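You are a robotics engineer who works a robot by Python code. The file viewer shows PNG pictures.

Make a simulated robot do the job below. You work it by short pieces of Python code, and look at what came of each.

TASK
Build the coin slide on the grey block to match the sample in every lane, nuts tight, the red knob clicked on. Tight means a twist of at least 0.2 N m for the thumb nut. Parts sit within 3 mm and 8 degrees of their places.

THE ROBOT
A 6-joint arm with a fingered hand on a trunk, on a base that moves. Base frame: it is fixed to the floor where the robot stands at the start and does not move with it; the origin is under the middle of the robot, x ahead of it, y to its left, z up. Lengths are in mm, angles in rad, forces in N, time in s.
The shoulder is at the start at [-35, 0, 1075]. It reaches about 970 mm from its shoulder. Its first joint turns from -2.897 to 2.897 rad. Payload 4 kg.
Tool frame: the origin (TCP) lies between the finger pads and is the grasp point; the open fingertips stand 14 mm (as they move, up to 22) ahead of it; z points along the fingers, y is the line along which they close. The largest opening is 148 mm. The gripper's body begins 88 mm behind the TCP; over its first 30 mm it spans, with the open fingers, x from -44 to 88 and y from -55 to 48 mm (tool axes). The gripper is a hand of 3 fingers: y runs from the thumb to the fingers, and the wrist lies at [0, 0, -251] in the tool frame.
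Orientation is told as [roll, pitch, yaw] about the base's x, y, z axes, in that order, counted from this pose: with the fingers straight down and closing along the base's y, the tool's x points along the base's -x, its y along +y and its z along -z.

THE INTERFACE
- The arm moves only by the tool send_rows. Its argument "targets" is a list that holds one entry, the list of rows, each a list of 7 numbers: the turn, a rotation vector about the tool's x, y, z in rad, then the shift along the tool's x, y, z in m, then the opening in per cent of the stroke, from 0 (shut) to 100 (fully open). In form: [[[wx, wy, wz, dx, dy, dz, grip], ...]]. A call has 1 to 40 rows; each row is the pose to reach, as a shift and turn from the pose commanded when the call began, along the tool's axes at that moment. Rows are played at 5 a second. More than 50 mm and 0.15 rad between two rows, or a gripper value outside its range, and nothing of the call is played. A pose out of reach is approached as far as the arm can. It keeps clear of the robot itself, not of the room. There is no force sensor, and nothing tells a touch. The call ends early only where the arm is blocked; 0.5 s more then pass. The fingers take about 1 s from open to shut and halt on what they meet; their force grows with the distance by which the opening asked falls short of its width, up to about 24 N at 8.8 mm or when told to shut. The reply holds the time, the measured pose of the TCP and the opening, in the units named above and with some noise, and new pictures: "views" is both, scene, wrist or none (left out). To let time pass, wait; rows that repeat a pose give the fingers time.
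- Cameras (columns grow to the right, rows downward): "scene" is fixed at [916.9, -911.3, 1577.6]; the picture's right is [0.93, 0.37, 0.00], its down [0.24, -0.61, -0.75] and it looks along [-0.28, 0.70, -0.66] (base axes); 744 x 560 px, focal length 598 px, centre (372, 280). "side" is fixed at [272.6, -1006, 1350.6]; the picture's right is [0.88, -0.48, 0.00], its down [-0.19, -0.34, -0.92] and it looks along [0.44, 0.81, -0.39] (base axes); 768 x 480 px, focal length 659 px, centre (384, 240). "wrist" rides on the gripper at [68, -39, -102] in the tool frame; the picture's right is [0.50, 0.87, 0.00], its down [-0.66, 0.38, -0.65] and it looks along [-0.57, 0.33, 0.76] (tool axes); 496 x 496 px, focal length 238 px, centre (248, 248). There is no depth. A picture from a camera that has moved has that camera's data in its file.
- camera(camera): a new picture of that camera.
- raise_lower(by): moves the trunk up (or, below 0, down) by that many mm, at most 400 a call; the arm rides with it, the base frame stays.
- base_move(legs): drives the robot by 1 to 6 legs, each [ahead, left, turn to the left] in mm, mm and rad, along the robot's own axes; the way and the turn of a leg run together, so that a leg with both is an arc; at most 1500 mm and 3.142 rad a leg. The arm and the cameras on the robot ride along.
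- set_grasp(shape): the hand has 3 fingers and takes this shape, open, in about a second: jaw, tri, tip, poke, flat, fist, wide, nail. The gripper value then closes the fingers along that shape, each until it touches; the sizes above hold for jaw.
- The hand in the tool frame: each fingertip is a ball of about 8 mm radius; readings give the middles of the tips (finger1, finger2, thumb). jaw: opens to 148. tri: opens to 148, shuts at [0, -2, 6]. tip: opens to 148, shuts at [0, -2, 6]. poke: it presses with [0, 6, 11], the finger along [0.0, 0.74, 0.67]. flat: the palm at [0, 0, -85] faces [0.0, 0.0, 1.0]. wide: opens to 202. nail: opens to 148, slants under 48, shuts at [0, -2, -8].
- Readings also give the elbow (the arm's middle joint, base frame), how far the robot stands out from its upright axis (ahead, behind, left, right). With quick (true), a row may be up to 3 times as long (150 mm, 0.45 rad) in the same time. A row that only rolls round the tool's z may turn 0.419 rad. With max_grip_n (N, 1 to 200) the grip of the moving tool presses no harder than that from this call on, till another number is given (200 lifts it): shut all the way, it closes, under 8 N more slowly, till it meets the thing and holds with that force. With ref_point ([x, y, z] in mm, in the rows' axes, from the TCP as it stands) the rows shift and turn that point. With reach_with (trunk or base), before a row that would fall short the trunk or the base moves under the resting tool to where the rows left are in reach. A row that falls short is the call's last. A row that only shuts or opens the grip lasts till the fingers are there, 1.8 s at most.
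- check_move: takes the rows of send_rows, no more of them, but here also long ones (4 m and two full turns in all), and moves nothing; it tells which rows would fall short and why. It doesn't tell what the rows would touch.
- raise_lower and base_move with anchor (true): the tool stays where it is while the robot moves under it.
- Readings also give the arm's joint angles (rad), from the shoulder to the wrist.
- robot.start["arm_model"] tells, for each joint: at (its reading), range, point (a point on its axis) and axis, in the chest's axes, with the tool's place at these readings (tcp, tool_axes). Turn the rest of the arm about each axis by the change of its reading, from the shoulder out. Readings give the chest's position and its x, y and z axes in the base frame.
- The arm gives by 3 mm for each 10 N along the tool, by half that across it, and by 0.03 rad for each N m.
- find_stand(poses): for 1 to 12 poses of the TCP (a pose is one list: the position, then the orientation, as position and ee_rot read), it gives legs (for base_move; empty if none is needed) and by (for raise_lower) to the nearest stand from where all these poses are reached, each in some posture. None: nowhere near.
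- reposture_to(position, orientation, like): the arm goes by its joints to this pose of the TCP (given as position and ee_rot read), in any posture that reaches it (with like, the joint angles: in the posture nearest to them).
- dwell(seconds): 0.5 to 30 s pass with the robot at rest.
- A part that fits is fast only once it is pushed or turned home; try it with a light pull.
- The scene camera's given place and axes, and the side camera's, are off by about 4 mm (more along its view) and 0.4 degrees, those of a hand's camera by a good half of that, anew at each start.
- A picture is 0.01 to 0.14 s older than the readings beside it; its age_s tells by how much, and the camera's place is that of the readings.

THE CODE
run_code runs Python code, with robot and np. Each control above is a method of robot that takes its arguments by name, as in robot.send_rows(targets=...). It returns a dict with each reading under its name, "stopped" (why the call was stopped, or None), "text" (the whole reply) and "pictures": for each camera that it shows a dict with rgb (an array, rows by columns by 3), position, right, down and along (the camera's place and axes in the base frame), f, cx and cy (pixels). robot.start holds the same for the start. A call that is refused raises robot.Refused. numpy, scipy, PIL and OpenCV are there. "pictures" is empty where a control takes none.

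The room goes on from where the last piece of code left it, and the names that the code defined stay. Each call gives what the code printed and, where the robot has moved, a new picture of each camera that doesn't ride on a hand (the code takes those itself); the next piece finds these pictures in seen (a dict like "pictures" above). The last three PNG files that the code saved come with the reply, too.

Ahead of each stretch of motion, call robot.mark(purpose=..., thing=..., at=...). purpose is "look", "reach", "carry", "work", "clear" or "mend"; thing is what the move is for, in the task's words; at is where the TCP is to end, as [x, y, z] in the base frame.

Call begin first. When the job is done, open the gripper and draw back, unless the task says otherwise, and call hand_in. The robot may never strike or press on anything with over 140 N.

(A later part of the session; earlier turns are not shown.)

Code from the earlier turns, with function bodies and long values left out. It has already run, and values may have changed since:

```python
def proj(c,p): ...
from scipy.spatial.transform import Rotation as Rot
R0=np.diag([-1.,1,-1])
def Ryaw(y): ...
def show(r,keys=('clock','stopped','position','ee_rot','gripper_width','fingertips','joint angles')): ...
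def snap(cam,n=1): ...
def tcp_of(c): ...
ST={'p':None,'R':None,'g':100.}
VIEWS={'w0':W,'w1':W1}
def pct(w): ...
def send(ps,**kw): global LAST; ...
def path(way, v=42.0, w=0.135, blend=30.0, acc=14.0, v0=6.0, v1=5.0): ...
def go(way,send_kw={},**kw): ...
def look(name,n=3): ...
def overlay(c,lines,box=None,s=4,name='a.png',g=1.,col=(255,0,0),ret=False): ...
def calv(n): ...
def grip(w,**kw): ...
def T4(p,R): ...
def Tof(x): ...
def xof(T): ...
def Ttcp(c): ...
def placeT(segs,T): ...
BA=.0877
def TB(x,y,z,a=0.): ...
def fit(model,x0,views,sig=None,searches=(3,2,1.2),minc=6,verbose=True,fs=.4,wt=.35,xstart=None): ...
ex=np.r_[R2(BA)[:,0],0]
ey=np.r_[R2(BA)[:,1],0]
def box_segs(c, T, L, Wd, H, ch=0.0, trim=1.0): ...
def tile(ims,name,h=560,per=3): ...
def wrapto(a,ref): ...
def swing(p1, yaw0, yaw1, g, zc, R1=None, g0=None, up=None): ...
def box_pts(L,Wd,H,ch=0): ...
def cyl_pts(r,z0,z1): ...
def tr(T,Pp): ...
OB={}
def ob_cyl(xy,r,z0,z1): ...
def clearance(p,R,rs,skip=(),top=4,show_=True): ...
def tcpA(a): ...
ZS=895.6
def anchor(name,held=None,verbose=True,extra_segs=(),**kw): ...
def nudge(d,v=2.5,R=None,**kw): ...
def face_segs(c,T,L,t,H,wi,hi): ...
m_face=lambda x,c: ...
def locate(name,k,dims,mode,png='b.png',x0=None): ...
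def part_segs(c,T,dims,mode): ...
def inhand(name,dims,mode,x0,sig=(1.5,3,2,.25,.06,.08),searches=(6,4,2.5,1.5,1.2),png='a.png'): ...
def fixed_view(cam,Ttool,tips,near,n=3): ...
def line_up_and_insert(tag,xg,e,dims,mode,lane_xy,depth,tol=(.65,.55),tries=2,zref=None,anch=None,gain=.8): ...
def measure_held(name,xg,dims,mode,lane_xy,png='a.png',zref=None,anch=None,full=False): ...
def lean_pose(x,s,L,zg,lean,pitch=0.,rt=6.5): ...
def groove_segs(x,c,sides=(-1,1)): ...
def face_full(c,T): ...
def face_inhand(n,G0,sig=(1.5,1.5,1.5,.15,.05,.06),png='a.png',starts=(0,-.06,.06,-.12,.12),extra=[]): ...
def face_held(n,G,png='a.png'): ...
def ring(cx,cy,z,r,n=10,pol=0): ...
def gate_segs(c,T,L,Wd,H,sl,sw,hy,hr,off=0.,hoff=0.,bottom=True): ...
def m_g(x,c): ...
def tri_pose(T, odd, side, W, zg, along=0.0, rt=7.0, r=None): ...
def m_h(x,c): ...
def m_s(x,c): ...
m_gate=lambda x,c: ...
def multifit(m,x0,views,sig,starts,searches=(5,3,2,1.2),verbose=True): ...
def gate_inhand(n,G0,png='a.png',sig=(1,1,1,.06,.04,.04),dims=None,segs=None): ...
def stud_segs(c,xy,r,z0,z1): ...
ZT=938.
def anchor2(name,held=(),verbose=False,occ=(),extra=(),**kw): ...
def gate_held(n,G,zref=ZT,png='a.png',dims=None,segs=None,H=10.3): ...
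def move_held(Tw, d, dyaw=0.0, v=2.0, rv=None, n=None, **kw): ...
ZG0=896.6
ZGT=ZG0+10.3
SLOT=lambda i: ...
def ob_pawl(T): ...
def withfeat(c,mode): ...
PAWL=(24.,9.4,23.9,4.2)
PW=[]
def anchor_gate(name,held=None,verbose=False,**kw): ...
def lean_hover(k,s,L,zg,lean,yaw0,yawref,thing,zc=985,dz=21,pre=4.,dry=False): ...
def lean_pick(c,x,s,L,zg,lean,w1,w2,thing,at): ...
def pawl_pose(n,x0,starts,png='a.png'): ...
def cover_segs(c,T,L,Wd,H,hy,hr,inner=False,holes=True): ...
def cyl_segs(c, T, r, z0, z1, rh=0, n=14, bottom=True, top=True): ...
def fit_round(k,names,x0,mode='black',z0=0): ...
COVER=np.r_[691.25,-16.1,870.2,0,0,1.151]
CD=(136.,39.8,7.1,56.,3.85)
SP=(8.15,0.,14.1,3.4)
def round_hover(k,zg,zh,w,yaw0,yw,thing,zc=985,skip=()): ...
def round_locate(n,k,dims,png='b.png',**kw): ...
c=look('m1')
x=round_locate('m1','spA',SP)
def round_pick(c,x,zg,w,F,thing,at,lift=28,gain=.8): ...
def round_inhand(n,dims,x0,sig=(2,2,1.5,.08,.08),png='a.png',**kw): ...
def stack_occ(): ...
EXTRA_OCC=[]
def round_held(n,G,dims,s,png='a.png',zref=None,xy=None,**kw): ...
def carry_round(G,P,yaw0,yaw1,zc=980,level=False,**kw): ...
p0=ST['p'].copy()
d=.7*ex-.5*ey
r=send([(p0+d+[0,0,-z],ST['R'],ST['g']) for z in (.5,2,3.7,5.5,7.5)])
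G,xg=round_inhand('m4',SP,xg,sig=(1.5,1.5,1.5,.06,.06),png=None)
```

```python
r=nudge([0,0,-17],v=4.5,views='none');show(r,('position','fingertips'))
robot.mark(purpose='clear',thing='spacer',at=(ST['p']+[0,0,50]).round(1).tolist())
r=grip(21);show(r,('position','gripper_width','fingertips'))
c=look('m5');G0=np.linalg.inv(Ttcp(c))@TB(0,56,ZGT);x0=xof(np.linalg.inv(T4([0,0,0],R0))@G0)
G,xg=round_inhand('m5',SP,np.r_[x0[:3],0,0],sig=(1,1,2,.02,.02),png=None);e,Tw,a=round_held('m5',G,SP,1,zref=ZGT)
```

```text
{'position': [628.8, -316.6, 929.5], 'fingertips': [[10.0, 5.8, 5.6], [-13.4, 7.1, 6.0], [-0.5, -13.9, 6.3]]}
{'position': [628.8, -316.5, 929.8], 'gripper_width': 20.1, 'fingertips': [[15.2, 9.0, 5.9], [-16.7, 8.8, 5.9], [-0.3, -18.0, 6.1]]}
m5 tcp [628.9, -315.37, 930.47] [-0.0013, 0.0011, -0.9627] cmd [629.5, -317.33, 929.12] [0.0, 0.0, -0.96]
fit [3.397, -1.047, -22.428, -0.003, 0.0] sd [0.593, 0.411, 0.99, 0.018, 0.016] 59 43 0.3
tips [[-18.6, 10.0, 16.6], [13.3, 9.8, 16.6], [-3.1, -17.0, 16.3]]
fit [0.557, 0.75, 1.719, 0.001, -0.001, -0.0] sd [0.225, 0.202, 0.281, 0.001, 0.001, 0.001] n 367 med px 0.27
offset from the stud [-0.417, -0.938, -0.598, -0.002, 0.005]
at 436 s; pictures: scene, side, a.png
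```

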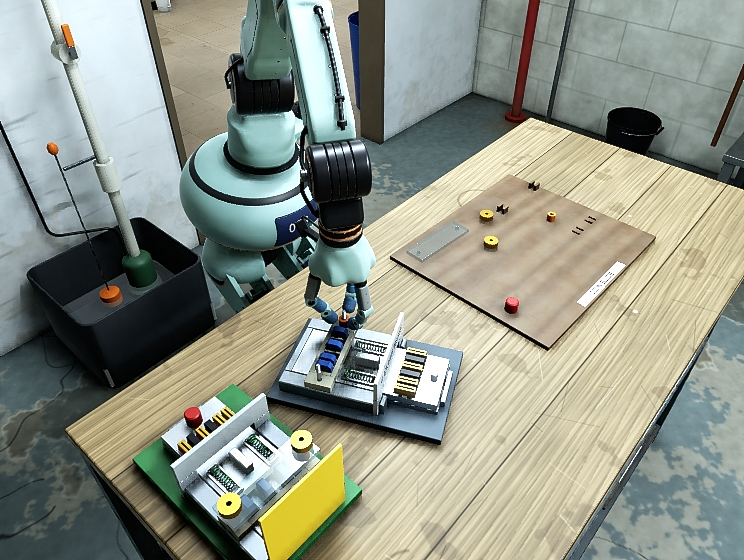

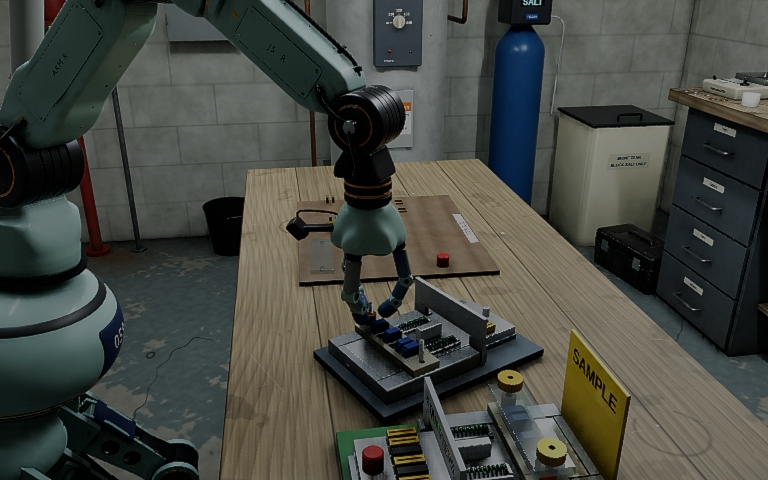

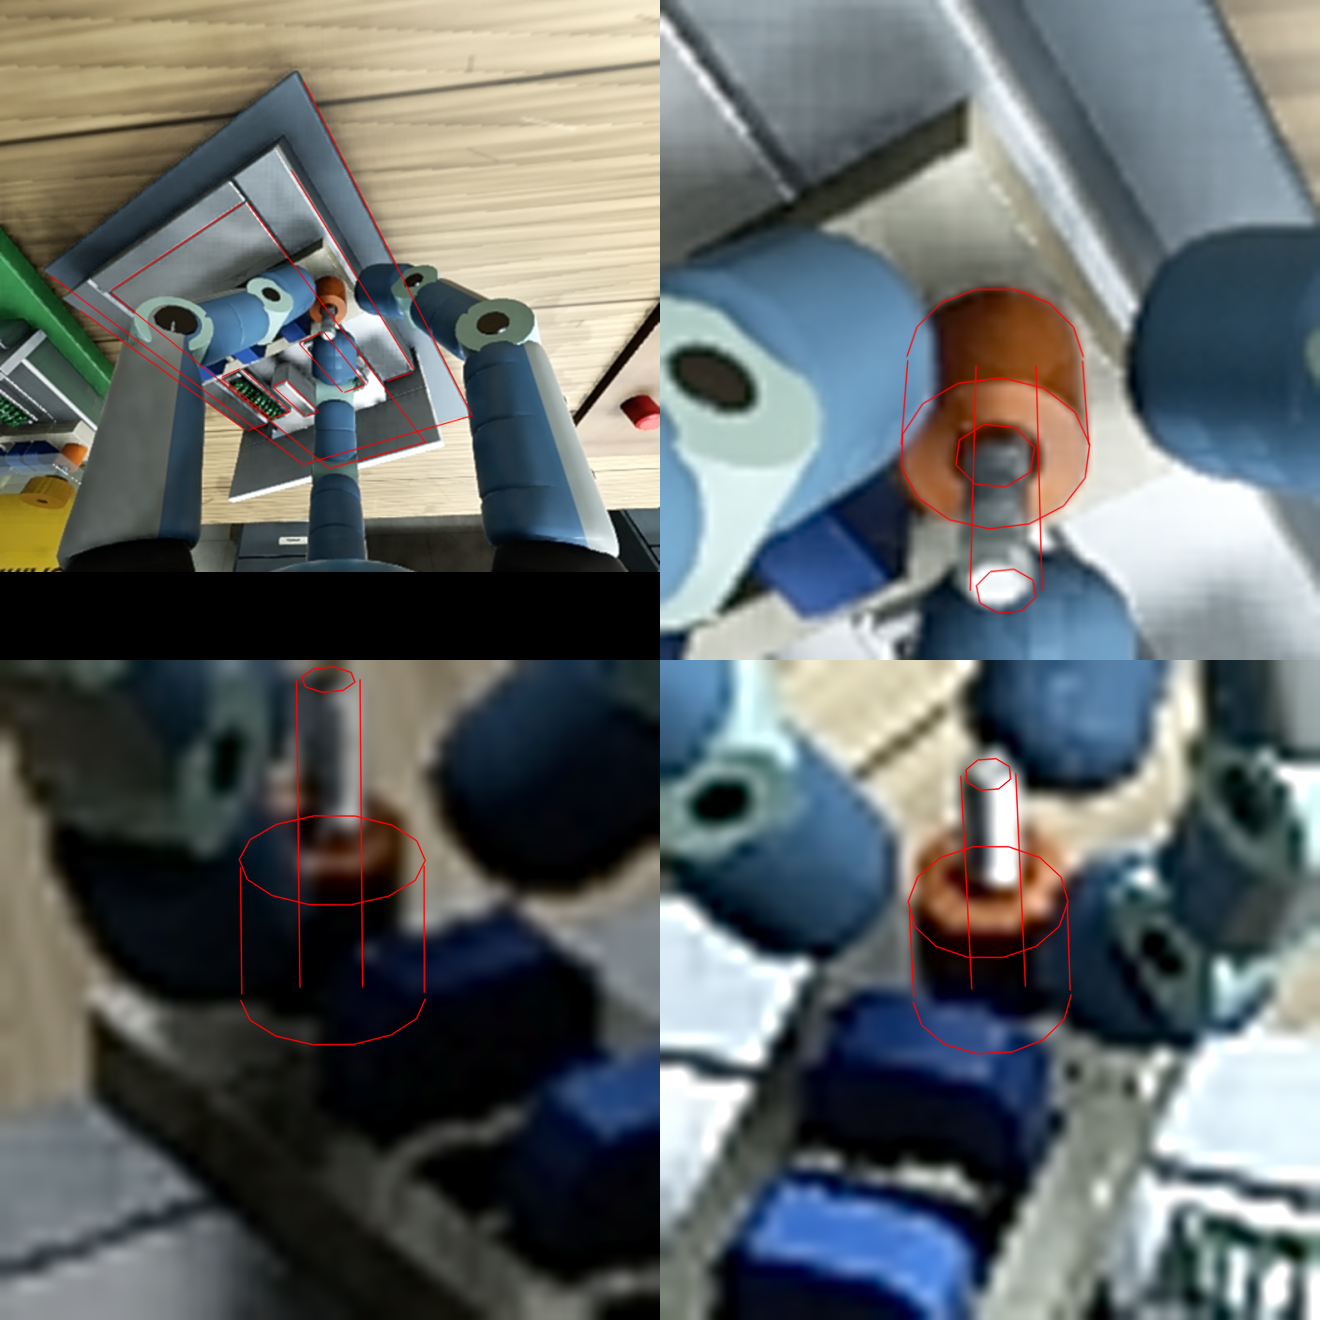

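```python
OB['sp1']=ob_cyl(TB(0,56,0)[:2,3],8.2,ZGT,ZGT+14.2);EXTRA_OCC.append(tr(TB(0,56,ZGT),cyl_pts(9.5,0,15)))
round_hover('spB',885,904,25,-.96,-2.0,'spacer',zc=980,skip=('sp1','P6'))
c=look('n1');x=round_locate('n1','spB',SP)
```

```text
21 [(7.2, 'stud1', 'th'), (8.0, 'stud1', 'th'), (10.4, 'spB', 'f2')]
{'clock': 440.6, 'stopped': None, 'position': [878.3, 141.1, 903.8], 'ee_rot': [0.001, 0.0, -1.997], 'gripper_width': 23.6, 'fingertips': [[17.7, 10.1, 6.6], [-16.9, 10.2, 6.2], [0.1, -19.8, 5.7]], 'joint angles': [-0.379, 0.661, 0.0, 1.302, -0.075, 1.021, 0.548]}
n1 tcp [877.73, 141.39, 903.93] [0.0017, -0.0009, -1.9973] cmd [878.94, 139.04, 904.0] [0.0, 0.0, -2.0]
fit [878.925, 138.383, 870.295] sd [0.173, 0.4, 0.569] 65 52 0.21
b.png box 202 172 302 267 scale 6
at 441 s; pictures: scene, side, b.png
```

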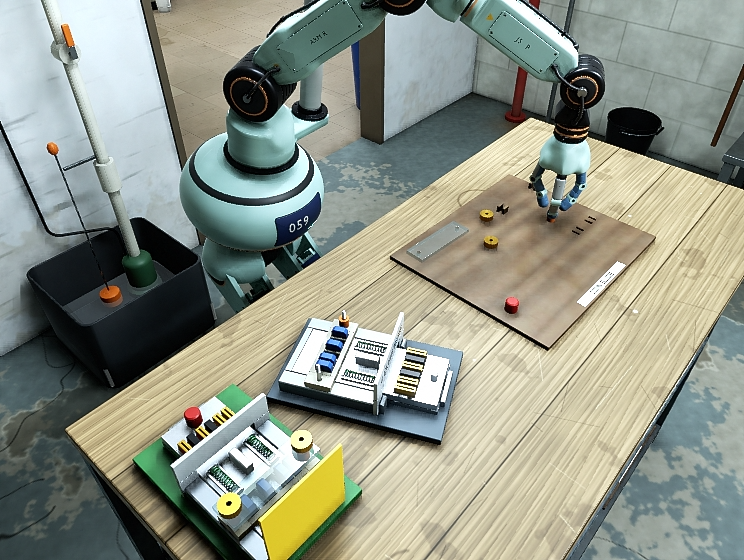

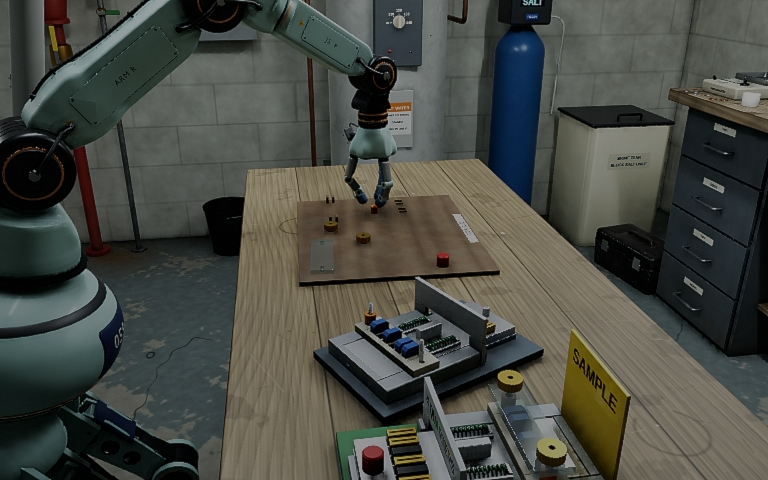

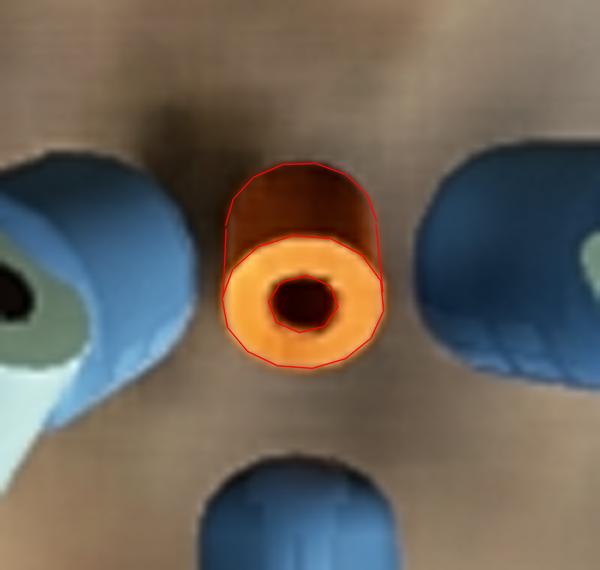

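```python
round_pick(c,x,885,5,5,'spacer',TB(0,-56,ZGT+21)[:3,3],gain=.6)
del OB['spB']
look('n2');G,xg=round_inhand('n2',SP,[0,0,-13,0,0],png='b.png')
if abs(xg[3:]).max()<.08 and fit.info['inl']>30:
    carry_round(G,TB(0,-56,ZT+3)[:3,3],-2.0,-2.0)
    look('n3');G,xg=round_inhand('n3',SP,xg,sig=(.7,.7,.7,.03,.03),png=None);e,Tw,a=round_held('n3',G,SP,-1)
```

```text
{'position': [880.0, 137.6, 885.3], 'fingertips': [[17.7, 10.1, 6.6], [-16.9, 10.2, 6.2], [0.1, -19.8, 5.7]]}
{'gripper_width': 12.3, 'fingertips': [[12.0, 7.4, 6.1], [-12.3, 6.8, 5.7], [-0.3, -14.0, 5.9]]}
{'clock': 444.2, 'stopped': None, 'position': [878.5, 138.0, 912.7], 'ee_rot': [0.003, 0.0, -1.997], 'gripper_width': 12.9, 'fingertips': [[12.0, 7.4, 6.1], [-12.3, 6.8, 5.7], [-0.3, -14.0, 5.9]], 'joint angles': [-0.375, 0.649, 0.0, 1.293, -0.073, 1.04, 0.541]}
n2 tcp [878.57, 138.23, 913.51] [0.004, 0.0006, -1.999] cmd [879.66, 137.24, 913.16] [0.0, 0.0, -2.0]
fit [-0.37, 0.302, -12.422, -0.015, -0.019] sd [0.675, 0.454, 0.962, 0.038, 0.032] 57 47 0.19
b.png box 202 189 302 284 scale 7
tips [[-11.7, 7.1, 6.6], [12.6, 6.5, 6.6], [0.6, -14.3, 6.3]]
{'clock': 449.6, 'stopped': None, 'position': [638.8, -429.8, 952.3], 'ee_rot': [0.001, 0.0, -1.997], 'gripper_width': 13.1, 'fingertips': [[12.0, 5.0, 6.0], [-12.2, 5.8, 6.6], [-0.3, -14.0, 5.9]], 'joint angles': [0.691, 0.724, 0.0, 1.08, 0.115, 1.208, -0.592]}
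n3 tcp [638.31, -429.71, 952.93] [0.0017, -0.0009, -1.9976] cmd [639.17, -430.35, 953.42] [0.0, 0.0, -2.0]
fit [-0.247, -0.015, -12.408, -0.019, -0.012] sd [0.403, 0.296, 0.537, 0.026, 0.025] 47 26 0.36
tips [[-11.8, 5.1, 6.6], [12.4, 5.9, 5.8], [0.5, -13.9, 6.2]]
fit [1.074, -0.768, -0.373, 0.001, 0.001, -0.001] sd [0.224, 0.215, 0.165, 0.001, 0.001, 0.001] n 477 med px 0.31
offset from the stud [-1.98, 1.522, 3.005, -0.004, 0.021]
at 450 s; pictures: scene, side, b.png, a.png
```

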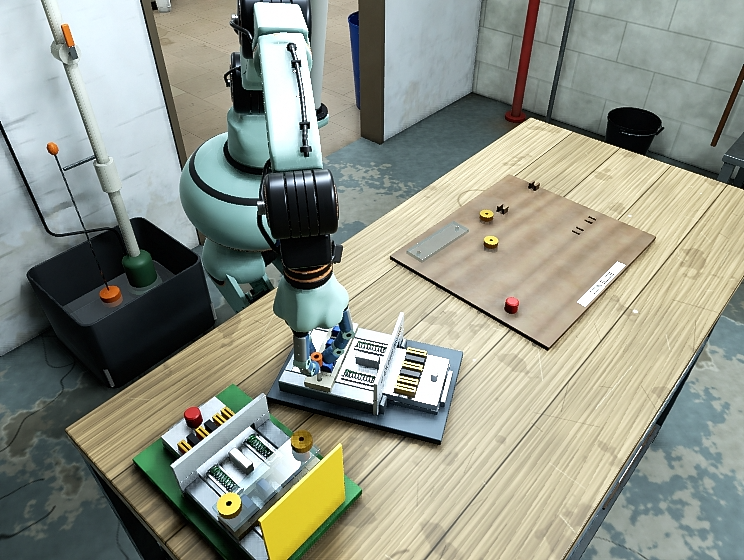

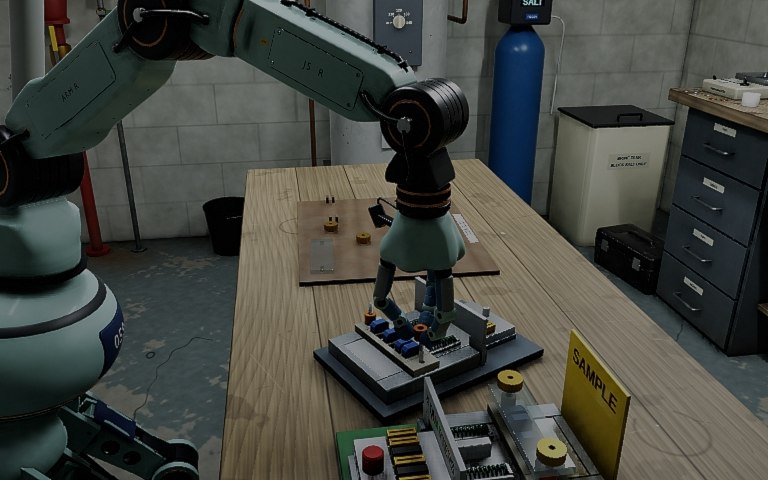

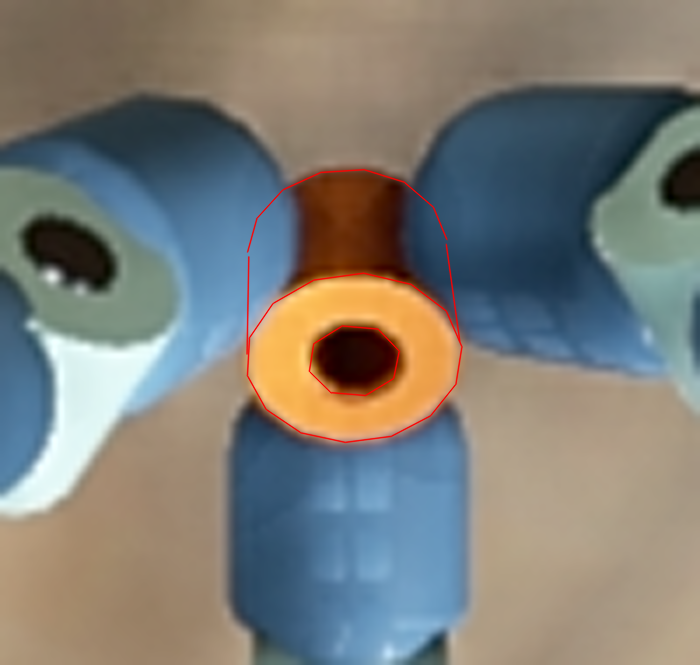

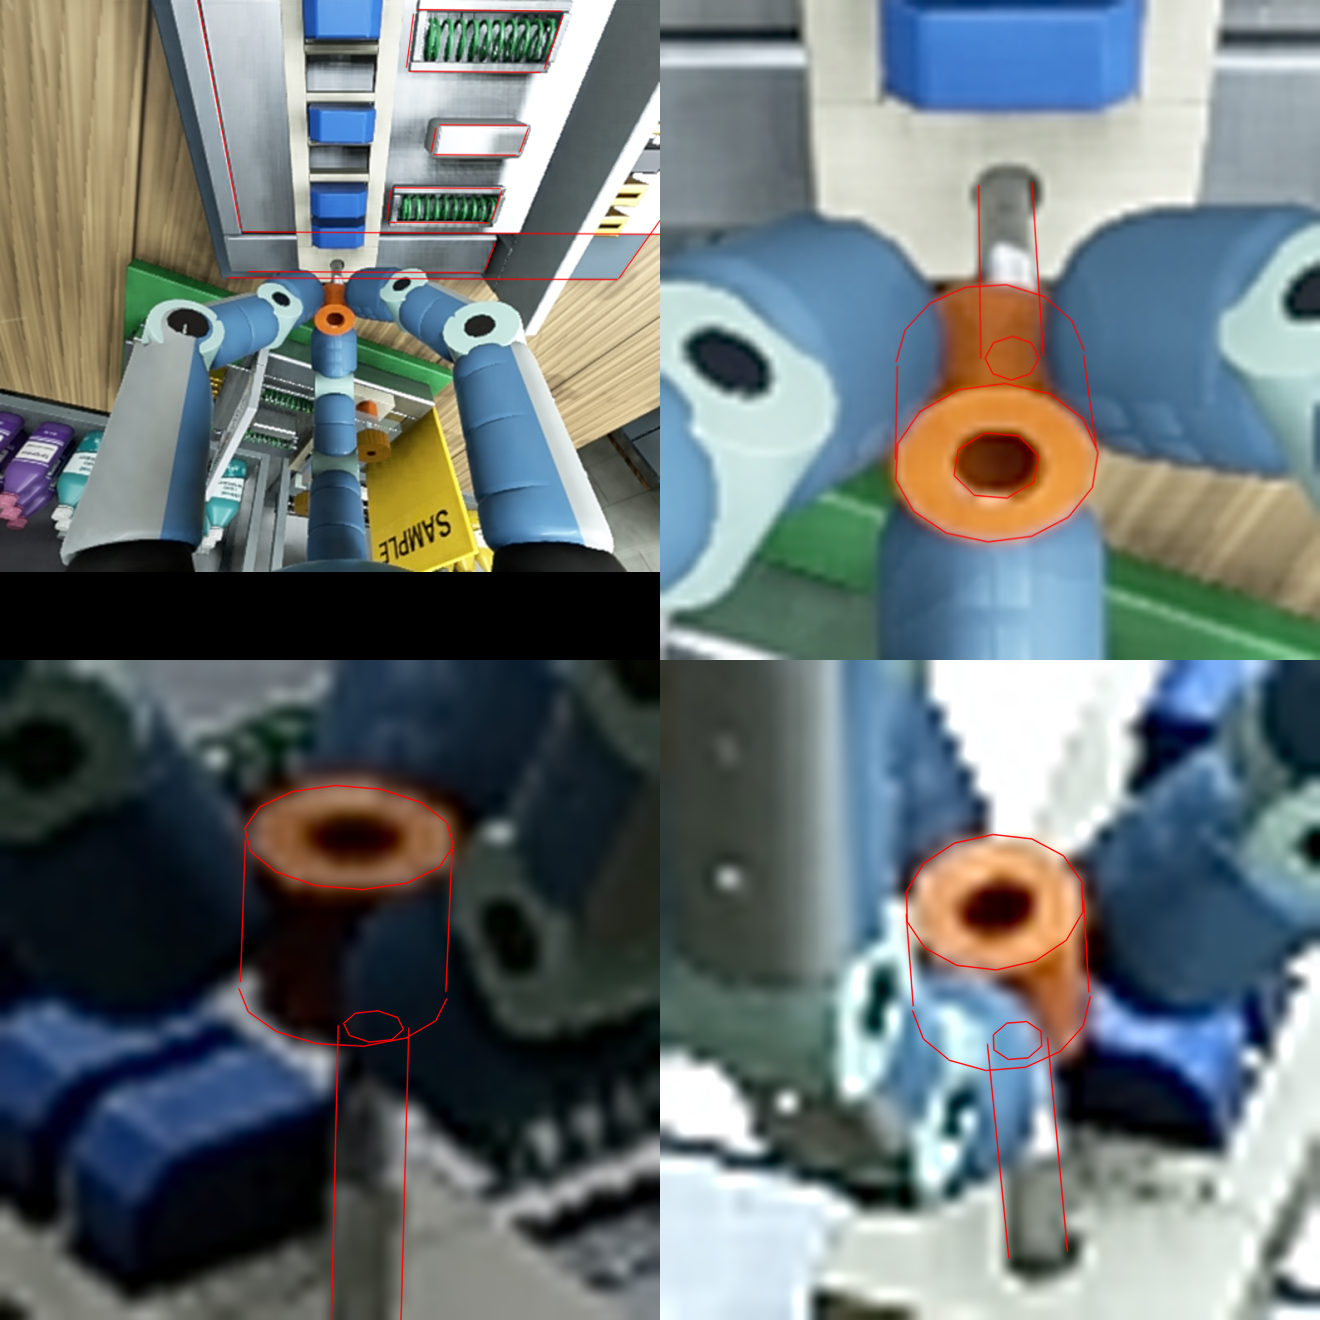

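```python
r=nudge([1.8,-1.3,-1.3],v=1.5)
look('n4');G,xg=round_inhand('n4',SP,xg,sig=(.7,.7,.7,.03,.03),png=None);e,Tw,a=round_held('n4',G,SP,-1)
if np.hypot(e[0],e[1])<1.0:
    r=nudge([-.6*e[0],-.6*e[1],-e[2]-5.5],v=1.9);show(r,('position','gripper_width','fingertips'))
    look('n5');G,xg=round_inhand('n5',SP,xg,sig=(1.5,1.5,1.5,.06,.06),png=None);e,Tw,a=round_held('n5',G,SP,-1)
```

```text
n4 tcp [640.86, -430.7, 951.25] [0.0019, 0.0004, -1.9979] cmd [641.08, -431.49, 952.12] [0.0, 0.0, -2.0]
fit [-0.195, -0.092, -12.381, -0.023, -0.01] sd [0.393, 0.278, 0.538, 0.025, 0.024] 48 29 0.33
tips [[-11.8, 5.1, 6.6], [12.4, 6.0, 5.8], [0.5, -13.8, 6.2]]
fit [1.504, -0.098, -0.593, 0.002, 0.0, -0.001] sd [0.225, 0.217, 0.17, 0.001, 0.001, 0.001] n 441 med px 0.27
offset from the stud [-0.131, -0.327, 1.608, 0.0, 0.023]
{'position': [640.0, -430.8, 945.2], 'gripper_width': 13.1, 'fingertips': [[12.0, 5.0, 6.0], [-12.2, 5.8, 6.6], [-0.3, -14.0, 5.9]]}
n5 tcp [640.46, -431.35, 944.59] [0.0028, 0.0003, -1.9976] cmd [641.14, -431.28, 945.01] [0.0, 0.0, -2.0]
fit [-0.265, -0.112, -12.285, -0.026, -0.008] sd [0.673, 0.417, 0.967, 0.037, 0.036] 48 32 0.27
tips [[-11.8, 5.2, 6.5], [12.4, 6.0, 5.7], [0.5, -13.8, 6.0]]
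fit [1.365, -0.556, -0.692, 0.002, 0.001, -0.001] sd [0.213, 0.209, 0.152, 0.001, 0.001, 0.001] n 449 med px 0.34
offset from the stud [-0.38, -0.377, -4.87, 0.003, 0.023]
at 452 s; pictures: scene, side, a.png
```

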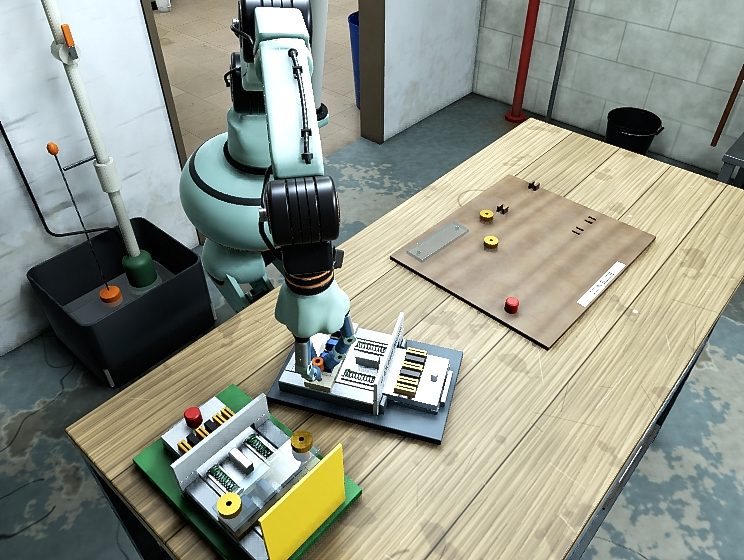

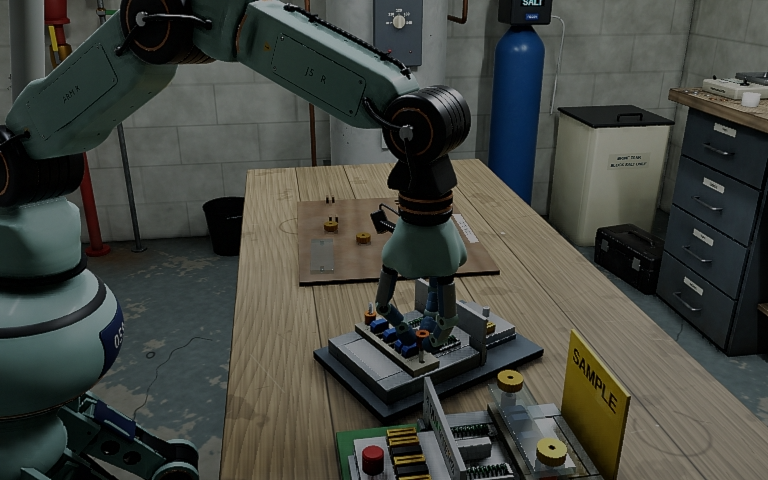

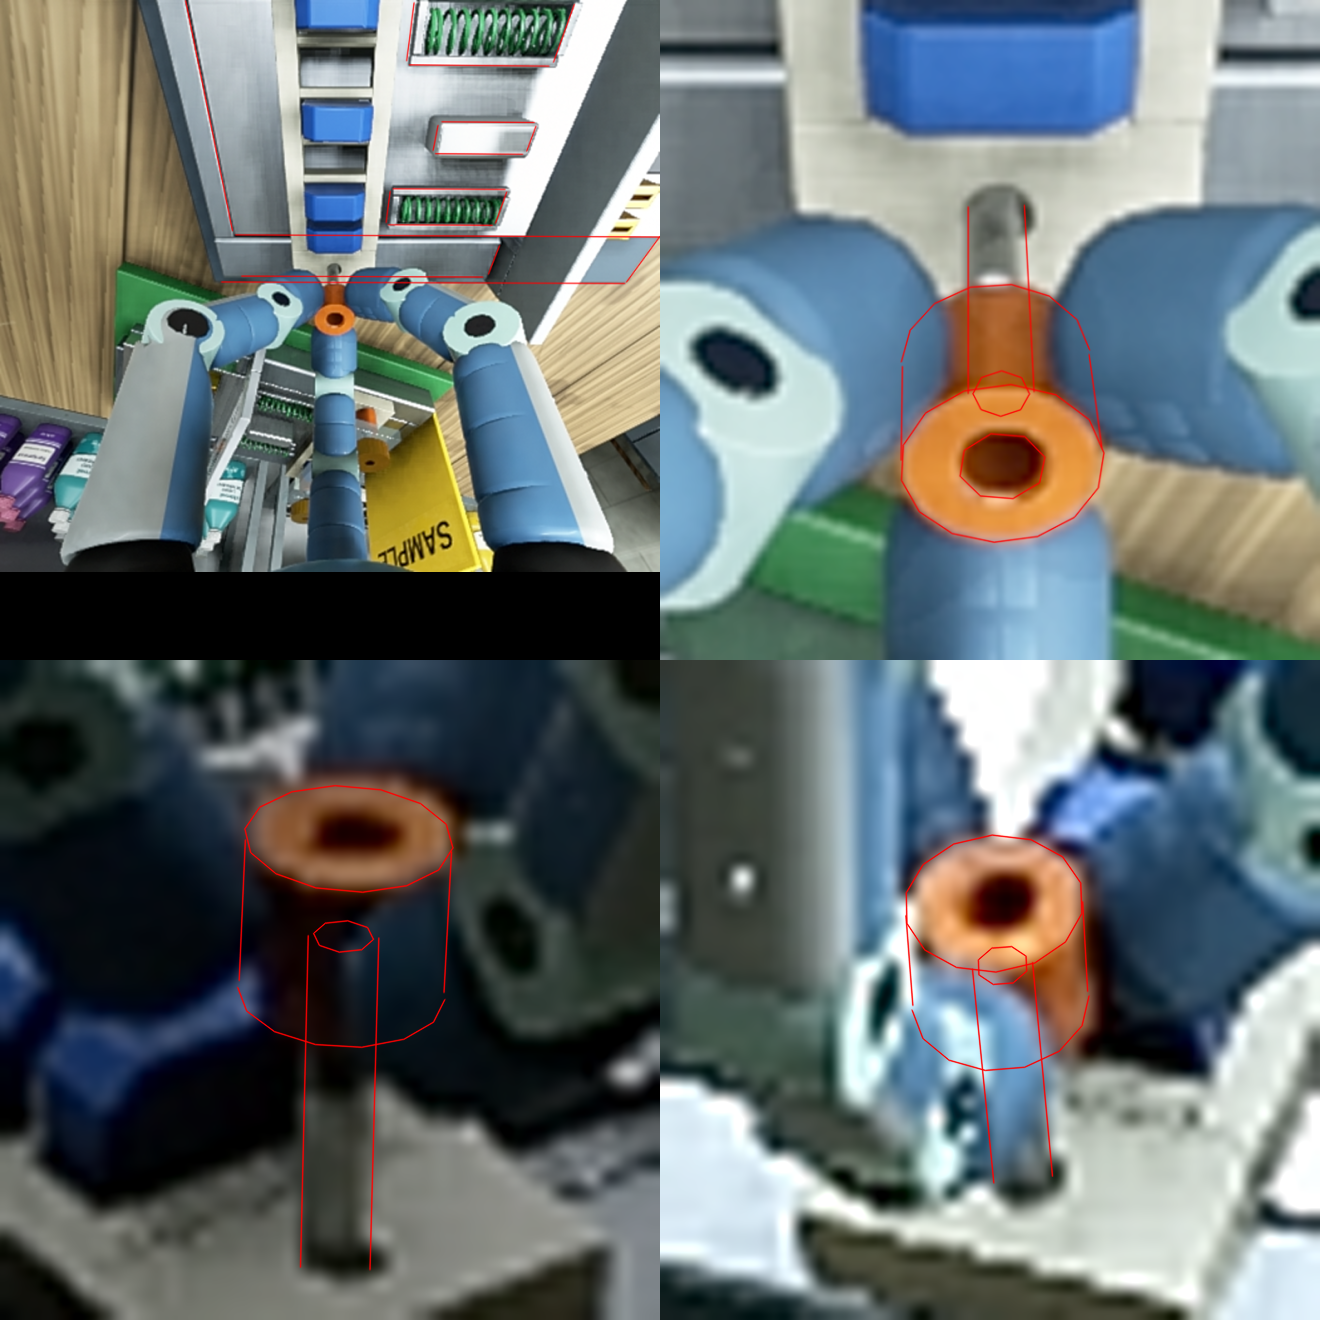

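```python
r=nudge([0.1,0.1,-18],v=4.5,views='none');show(r,('position','fingertips'))
robot.mark(purpose='clear',thing='spacer',at=(ST['p']+[0,0,50]).round(1).tolist())
r=grip(21);show(r,('position','gripper_width','fingertips'))
c=look('n6');G0=np.linalg.inv(Ttcp(c))@TB(0,-56,ZGT);x0=xof(np.linalg.inv(T4([0,0,0],R0))@G0)
G,xg=round_inhand('n6',SP,np.r_[x0[:3],0,0],sig=(1,1,2,.02,.02),png=None);e,Tw,a=round_held('n6',G,SP,-1,zref=ZGT)
OB['sp-1']=ob_cyl(TB(0,-56,0)[:2,3],8.2,ZGT,ZGT+14.2);EXTRA_OCC.append(tr(TB(0,-56,ZGT),cyl_pts(9.5,0,15)))
ag=[withfeat(anchor_gate(n),'lum') for n in ('n3','n5')]
for i in (1,2,4,6):
    T0=TB(*SLOT(i),ZS);top=lambda x,c:[(P,Q,p if min(P[2],Q[2])>ZS+16 else None) for P,Q,p in box_segs(c,T0@Tof(x),*PAWL)]
    x_=fit(top,[0,0,1,0,0,0],ag,sig=[.5,.5,3,.02,.02,.02],searches=(3,2,1.2),verbose=False);print(i,x_.round(2).tolist(),fit.info['n'],fit.info['inl'])
```

```text
{'position': [639.7, -429.8, 927.0], 'fingertips': [[12.0, 5.0, 6.0], [-12.2, 5.8, 6.6], [-0.3, -14.0, 5.9]]}
{'position': [639.6, -429.7, 927.3], 'gripper_width': 19.9, 'fingertips': [[16.7, 8.5, 5.5], [-16.3, 9.1, 6.3], [-0.4, -18.0, 5.7]]}
n6 tcp [638.32, -430.41, 926.51] [0.0029, -0.0015, -1.9973] cmd [641.23, -431.17, 927.01] [0.0, 0.0, -2.0]
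fit [0.081, 0.293, -19.666, 0.001, 0.007] sd [0.609, 0.405, 0.977, 0.017, 0.017] 64 38 0.37
tips [[-16.8, 8.2, 14.0], [16.2, 8.8, 13.5], [0.3, -18.3, 14.0]]
fit [-0.175, -0.665, 0.1, 0.0, 0.001, 0.0] sd [0.208, 0.183, 0.137, 0.001, 0.001, 0.001] n 453 med px 0.41
offset from the stud [-0.449, 0.283, -0.101, 0.002, -0.007]
1 [-0.13, -0.01, 2.67, -0.01, -0.0, 0.0] 107 86
2 [-0.18, 0.08, 2.3, -0.01, -0.0, -0.0] 114 102
4 [-0.0, -0.06, 4.38, 0.0, 0.01, -0.01] 142 81
6 [-0.08, 0.14, 0.43, -0.01, 0.01, -0.0] 100 67
at 454 s; pictures: scene, side, a.png
```

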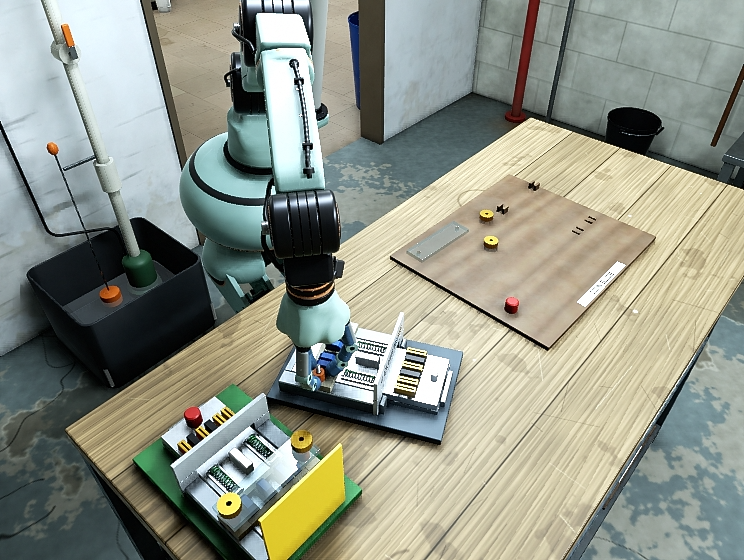

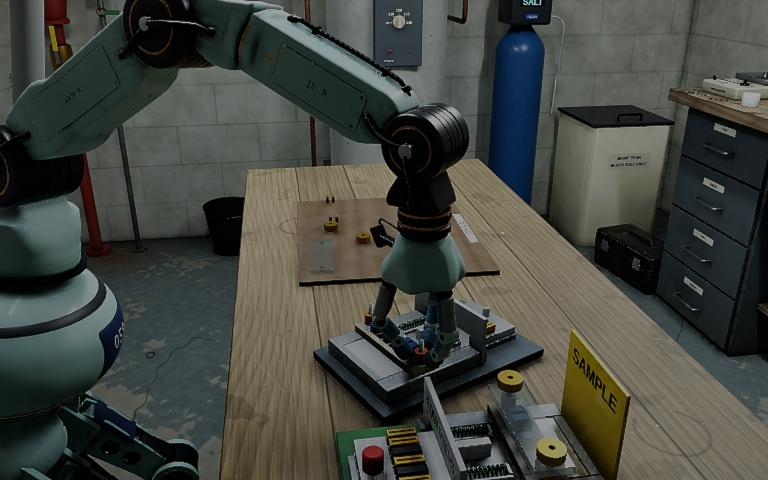

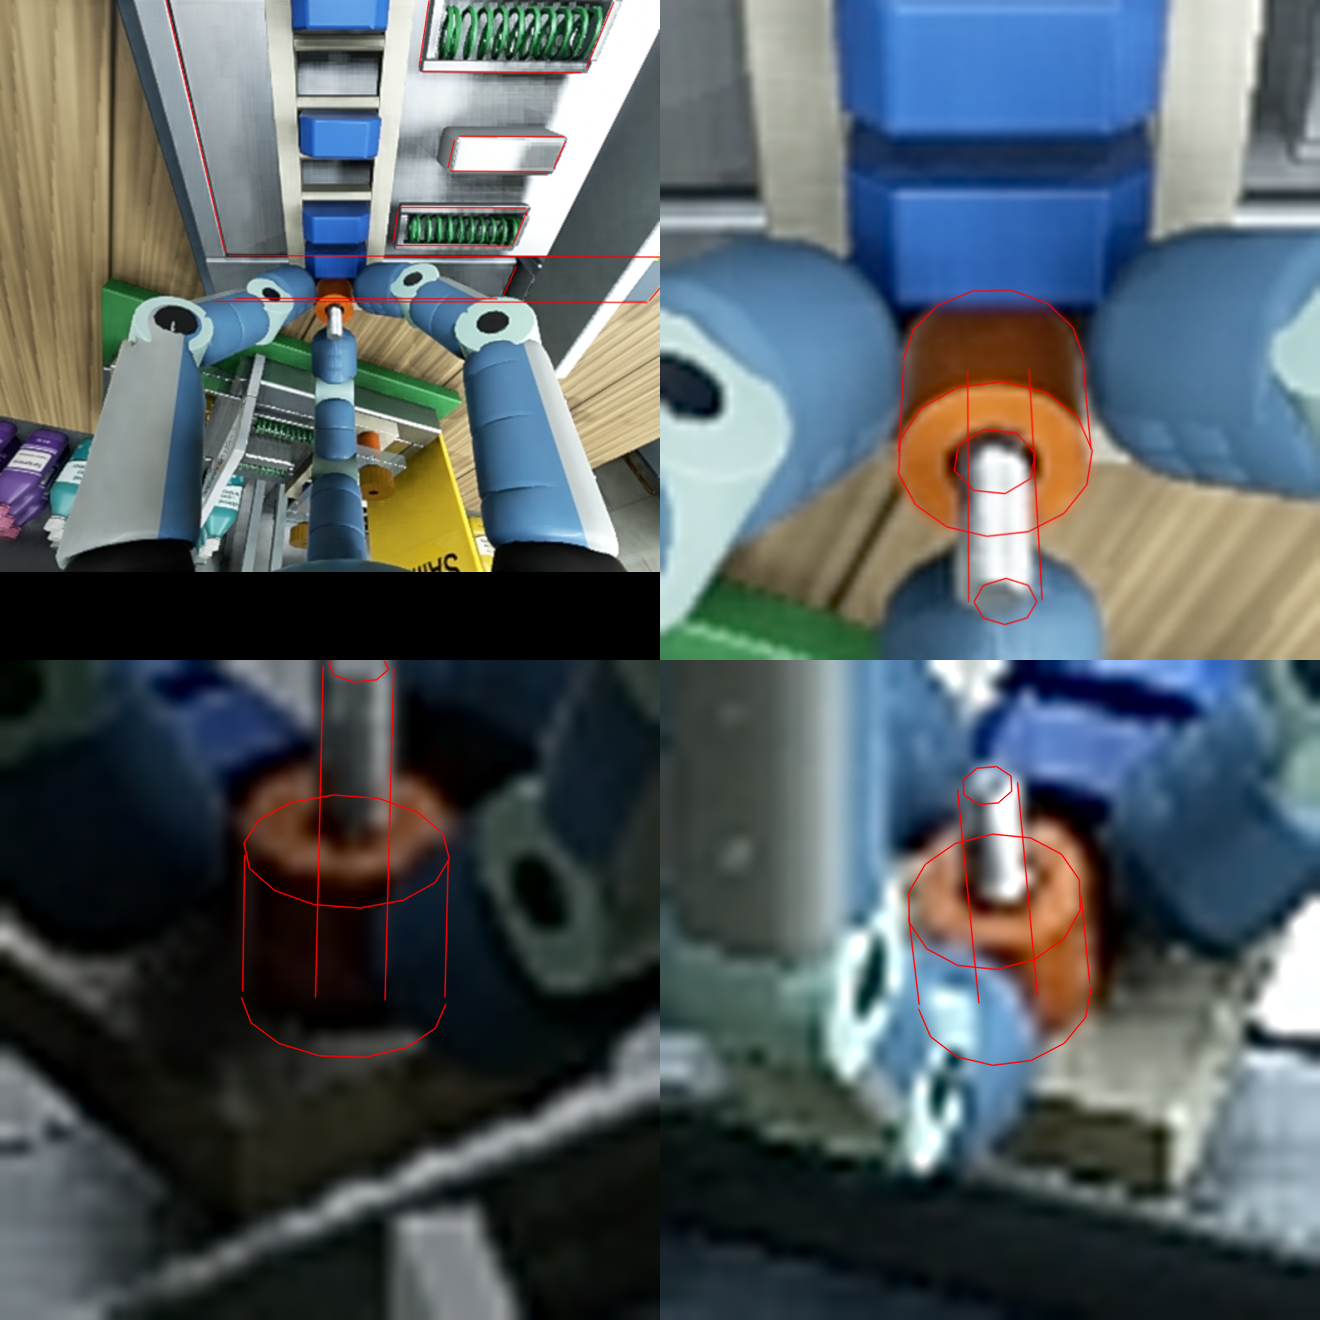

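```python
pg,yw,r_=tri_pose(Tof(COVER),2,1,40,13.2,0,rt=6.);yw=wrapto(yw,-2);print(pg,yw,r_);clearance(pg,Ryaw(yw),r_+5.5,skip=('cover','board'))
way=swing(pg+[0,0,18],-2.0,yw,pct(2*(r_+5.5-8)),980);ps=path(way,v1=3)
print(len(ps),sorted(clearance(p,R,g*1.48/2+8,skip=('slide','gate','sp-1','P1'),show_=False)[0] for p,R,g in ps)[:3])
robot.mark(purpose='reach',thing='clear cover',at=pg.round(1).tolist());r=go(way,v1=3);show(r)
c=look('o1')
m_cov=lambda x,c:cover_segs(c,Tof(x),*CD,inner=False)
xcv=multifit(m_cov,COVER,['o1'],[2,2,.7,0,0,.02],[np.zeros(6),[1,0,0,0,0,0],[-1,0,0,0,0,0],[0,1,0,0,0,0],[0,-1,0,0,0,0]],searches=(3,2,1.2))
a=calv('o1');overlay(a,[[P,Q] for P,Q,p in m_cov(xcv,a)],box=(60,20,440,400),s=2.5,g=.9)
fx=[calv(snap(k,5)) for k in ('side','scene')];ims=[]
for k in fx:
    L=[[P,Q] for T0 in PW for P,Q,p in box_segs(k,T0@Tof([0,0,1,0,0,0]),*PAWL) if p is not None and min(P[2],Q[2])>ZS+22]+[[P,Q] for s in (-1,1) for P,Q,p in cyl_segs(k,TB(0,s*56,ZGT),8.15,0,14.1,bottom=False) if p is not None]
    u,v=proj(k,TB(0,0,915)[:3,3]);ims.append(overlay(k,L,box=(u-42,v-42,u+42,v+42),s=11,ret=True,g=.7))
tile(ims,'b.png',h=920,per=2)
```

```text
[699.2 -19.6 883.4] -1.9905926535897933 34.666666666666664
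[(25.1, 'nutA', 'f1'), (62.9, 'nutB', 'f1'), (153.6, 'knob', 'f2'), (207.6, 'face', 'f2')]
18 [(5.7, 'stud-1', 'th'), (6.1, 'stud-1', 'th'), (12.1, 'cover', 'f1')]
{'clock': 457.8, 'stopped': None, 'position': [699.6, -19.4, 901.2], 'ee_rot': [0.0, -0.001, -1.99], 'gripper_width': 63.6, 'fingertips': [[35.2, 19.7, 6.3], [-33.9, 20.1, 6.2], [0.5, -39.4, 7.0]], 'joint angles': [-0.033, 0.286, 0.0, 1.997, -0.01, 0.691, 0.168]}
o1 tcp [698.4, -20.07, 900.4] [-0.0003, -0.003, -1.9903] cmd [699.16, -19.63, 901.4] [0.0, 0.0, -1.9906]
fit [690.945, -17.516, 870.457, 0.0, 0.0, 1.15] sd [0.071, 0.077, 0.187, 0.0, 0.0, 0.002] 296 266 0.12
a.png box 60 20 440 400 scale 2.5
at 458 s; pictures: scene, side, a.png, b.png
```

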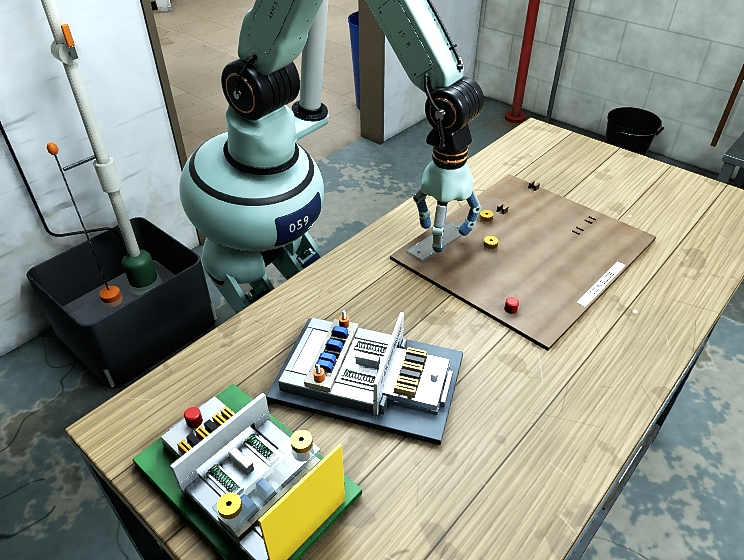

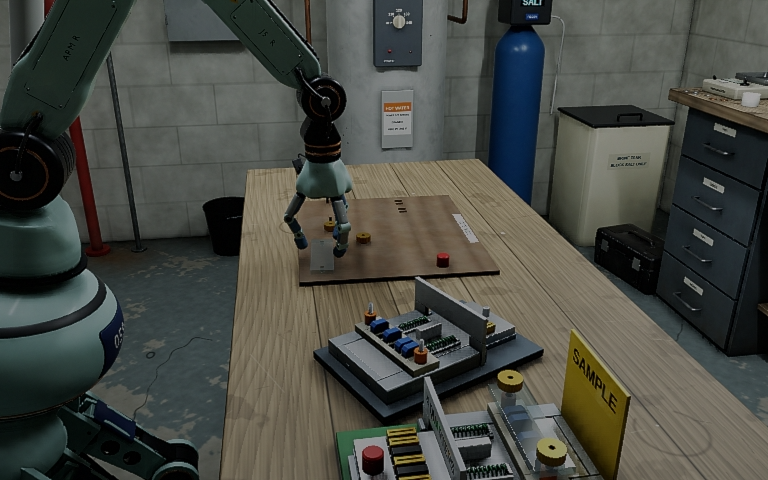

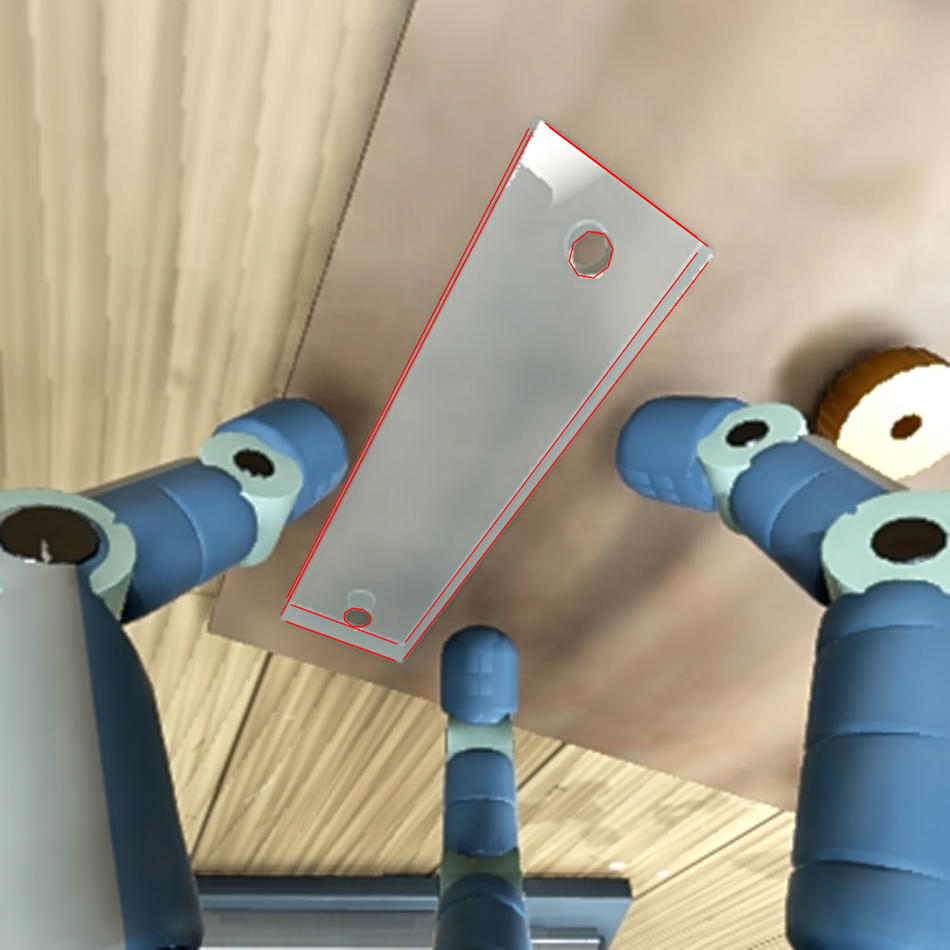

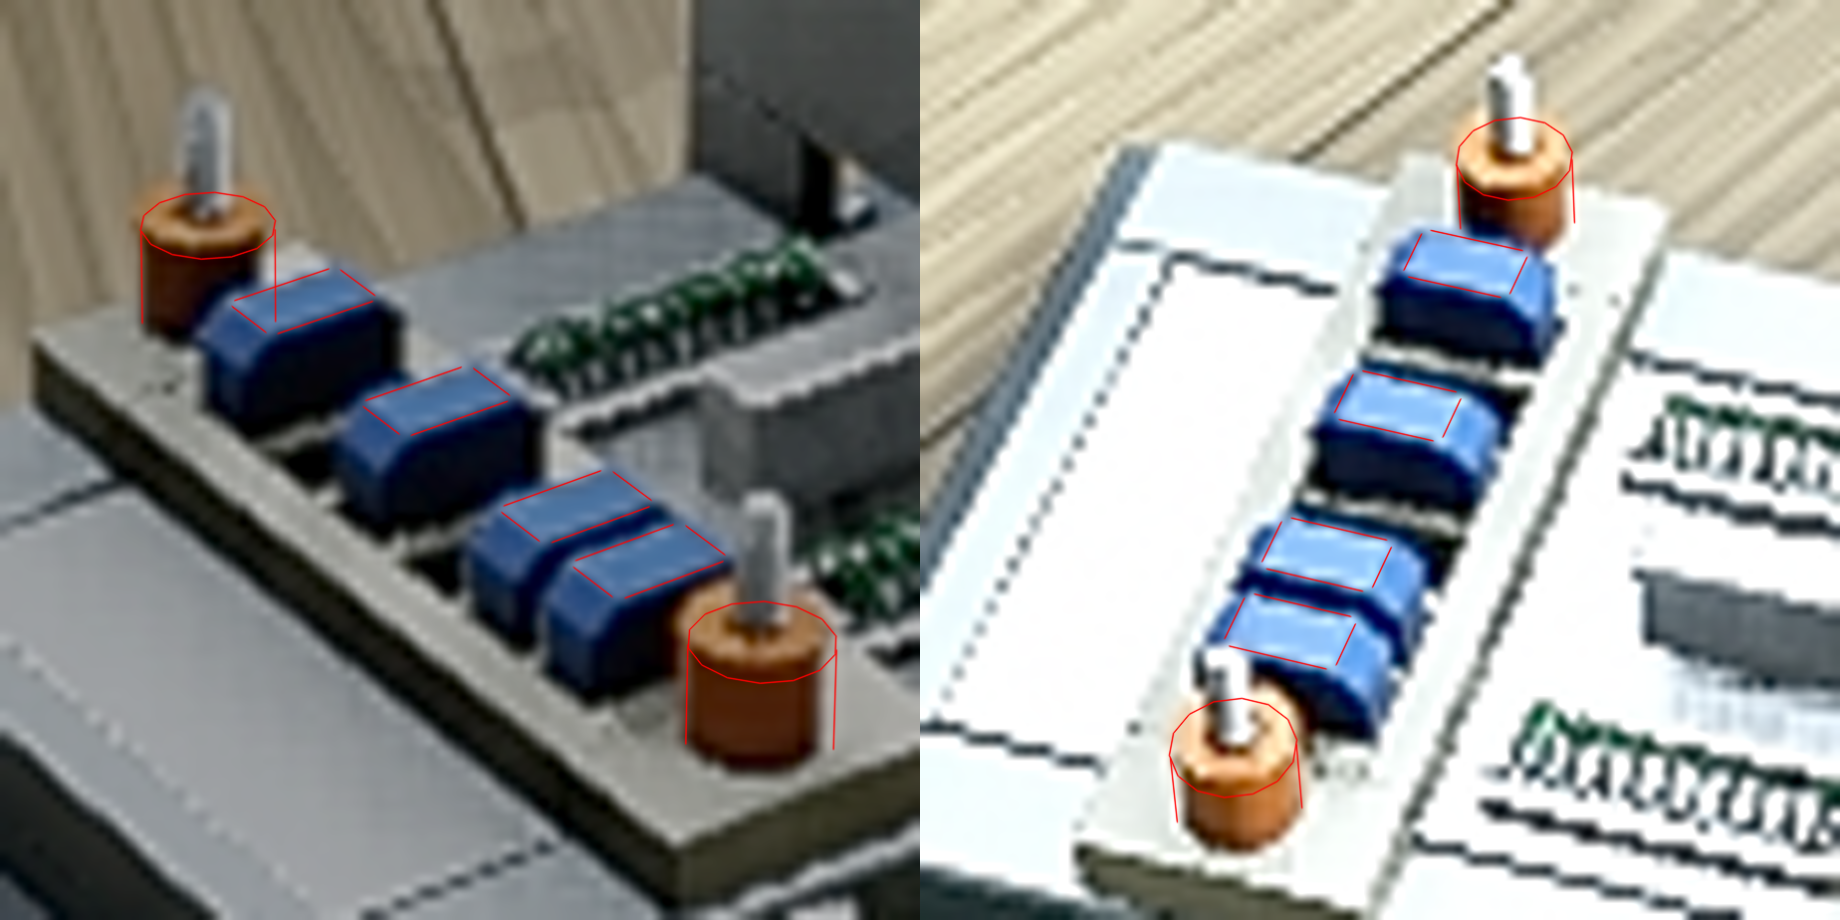

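```python
import inspect
print(ST)
pg,yw,r_=tri_pose(Tof(xcv),2,1,40,13,0,rt=6.)
print(pg,yw,r_)
```

```text
{'p': array([699.2, -19.6, 901.4]), 'R': array([[ 0.4,  0.9,  0. ],
       [ 0.9, -0.4,  0. ],
       [ 0. ,  0. , -1. ]]), 'g': 43.468468468468465}
[698.9 -21.1 883.5] -1.9913269417033383 34.666666666666664
at 458 s; pictures: none, as the robot has not moved
```

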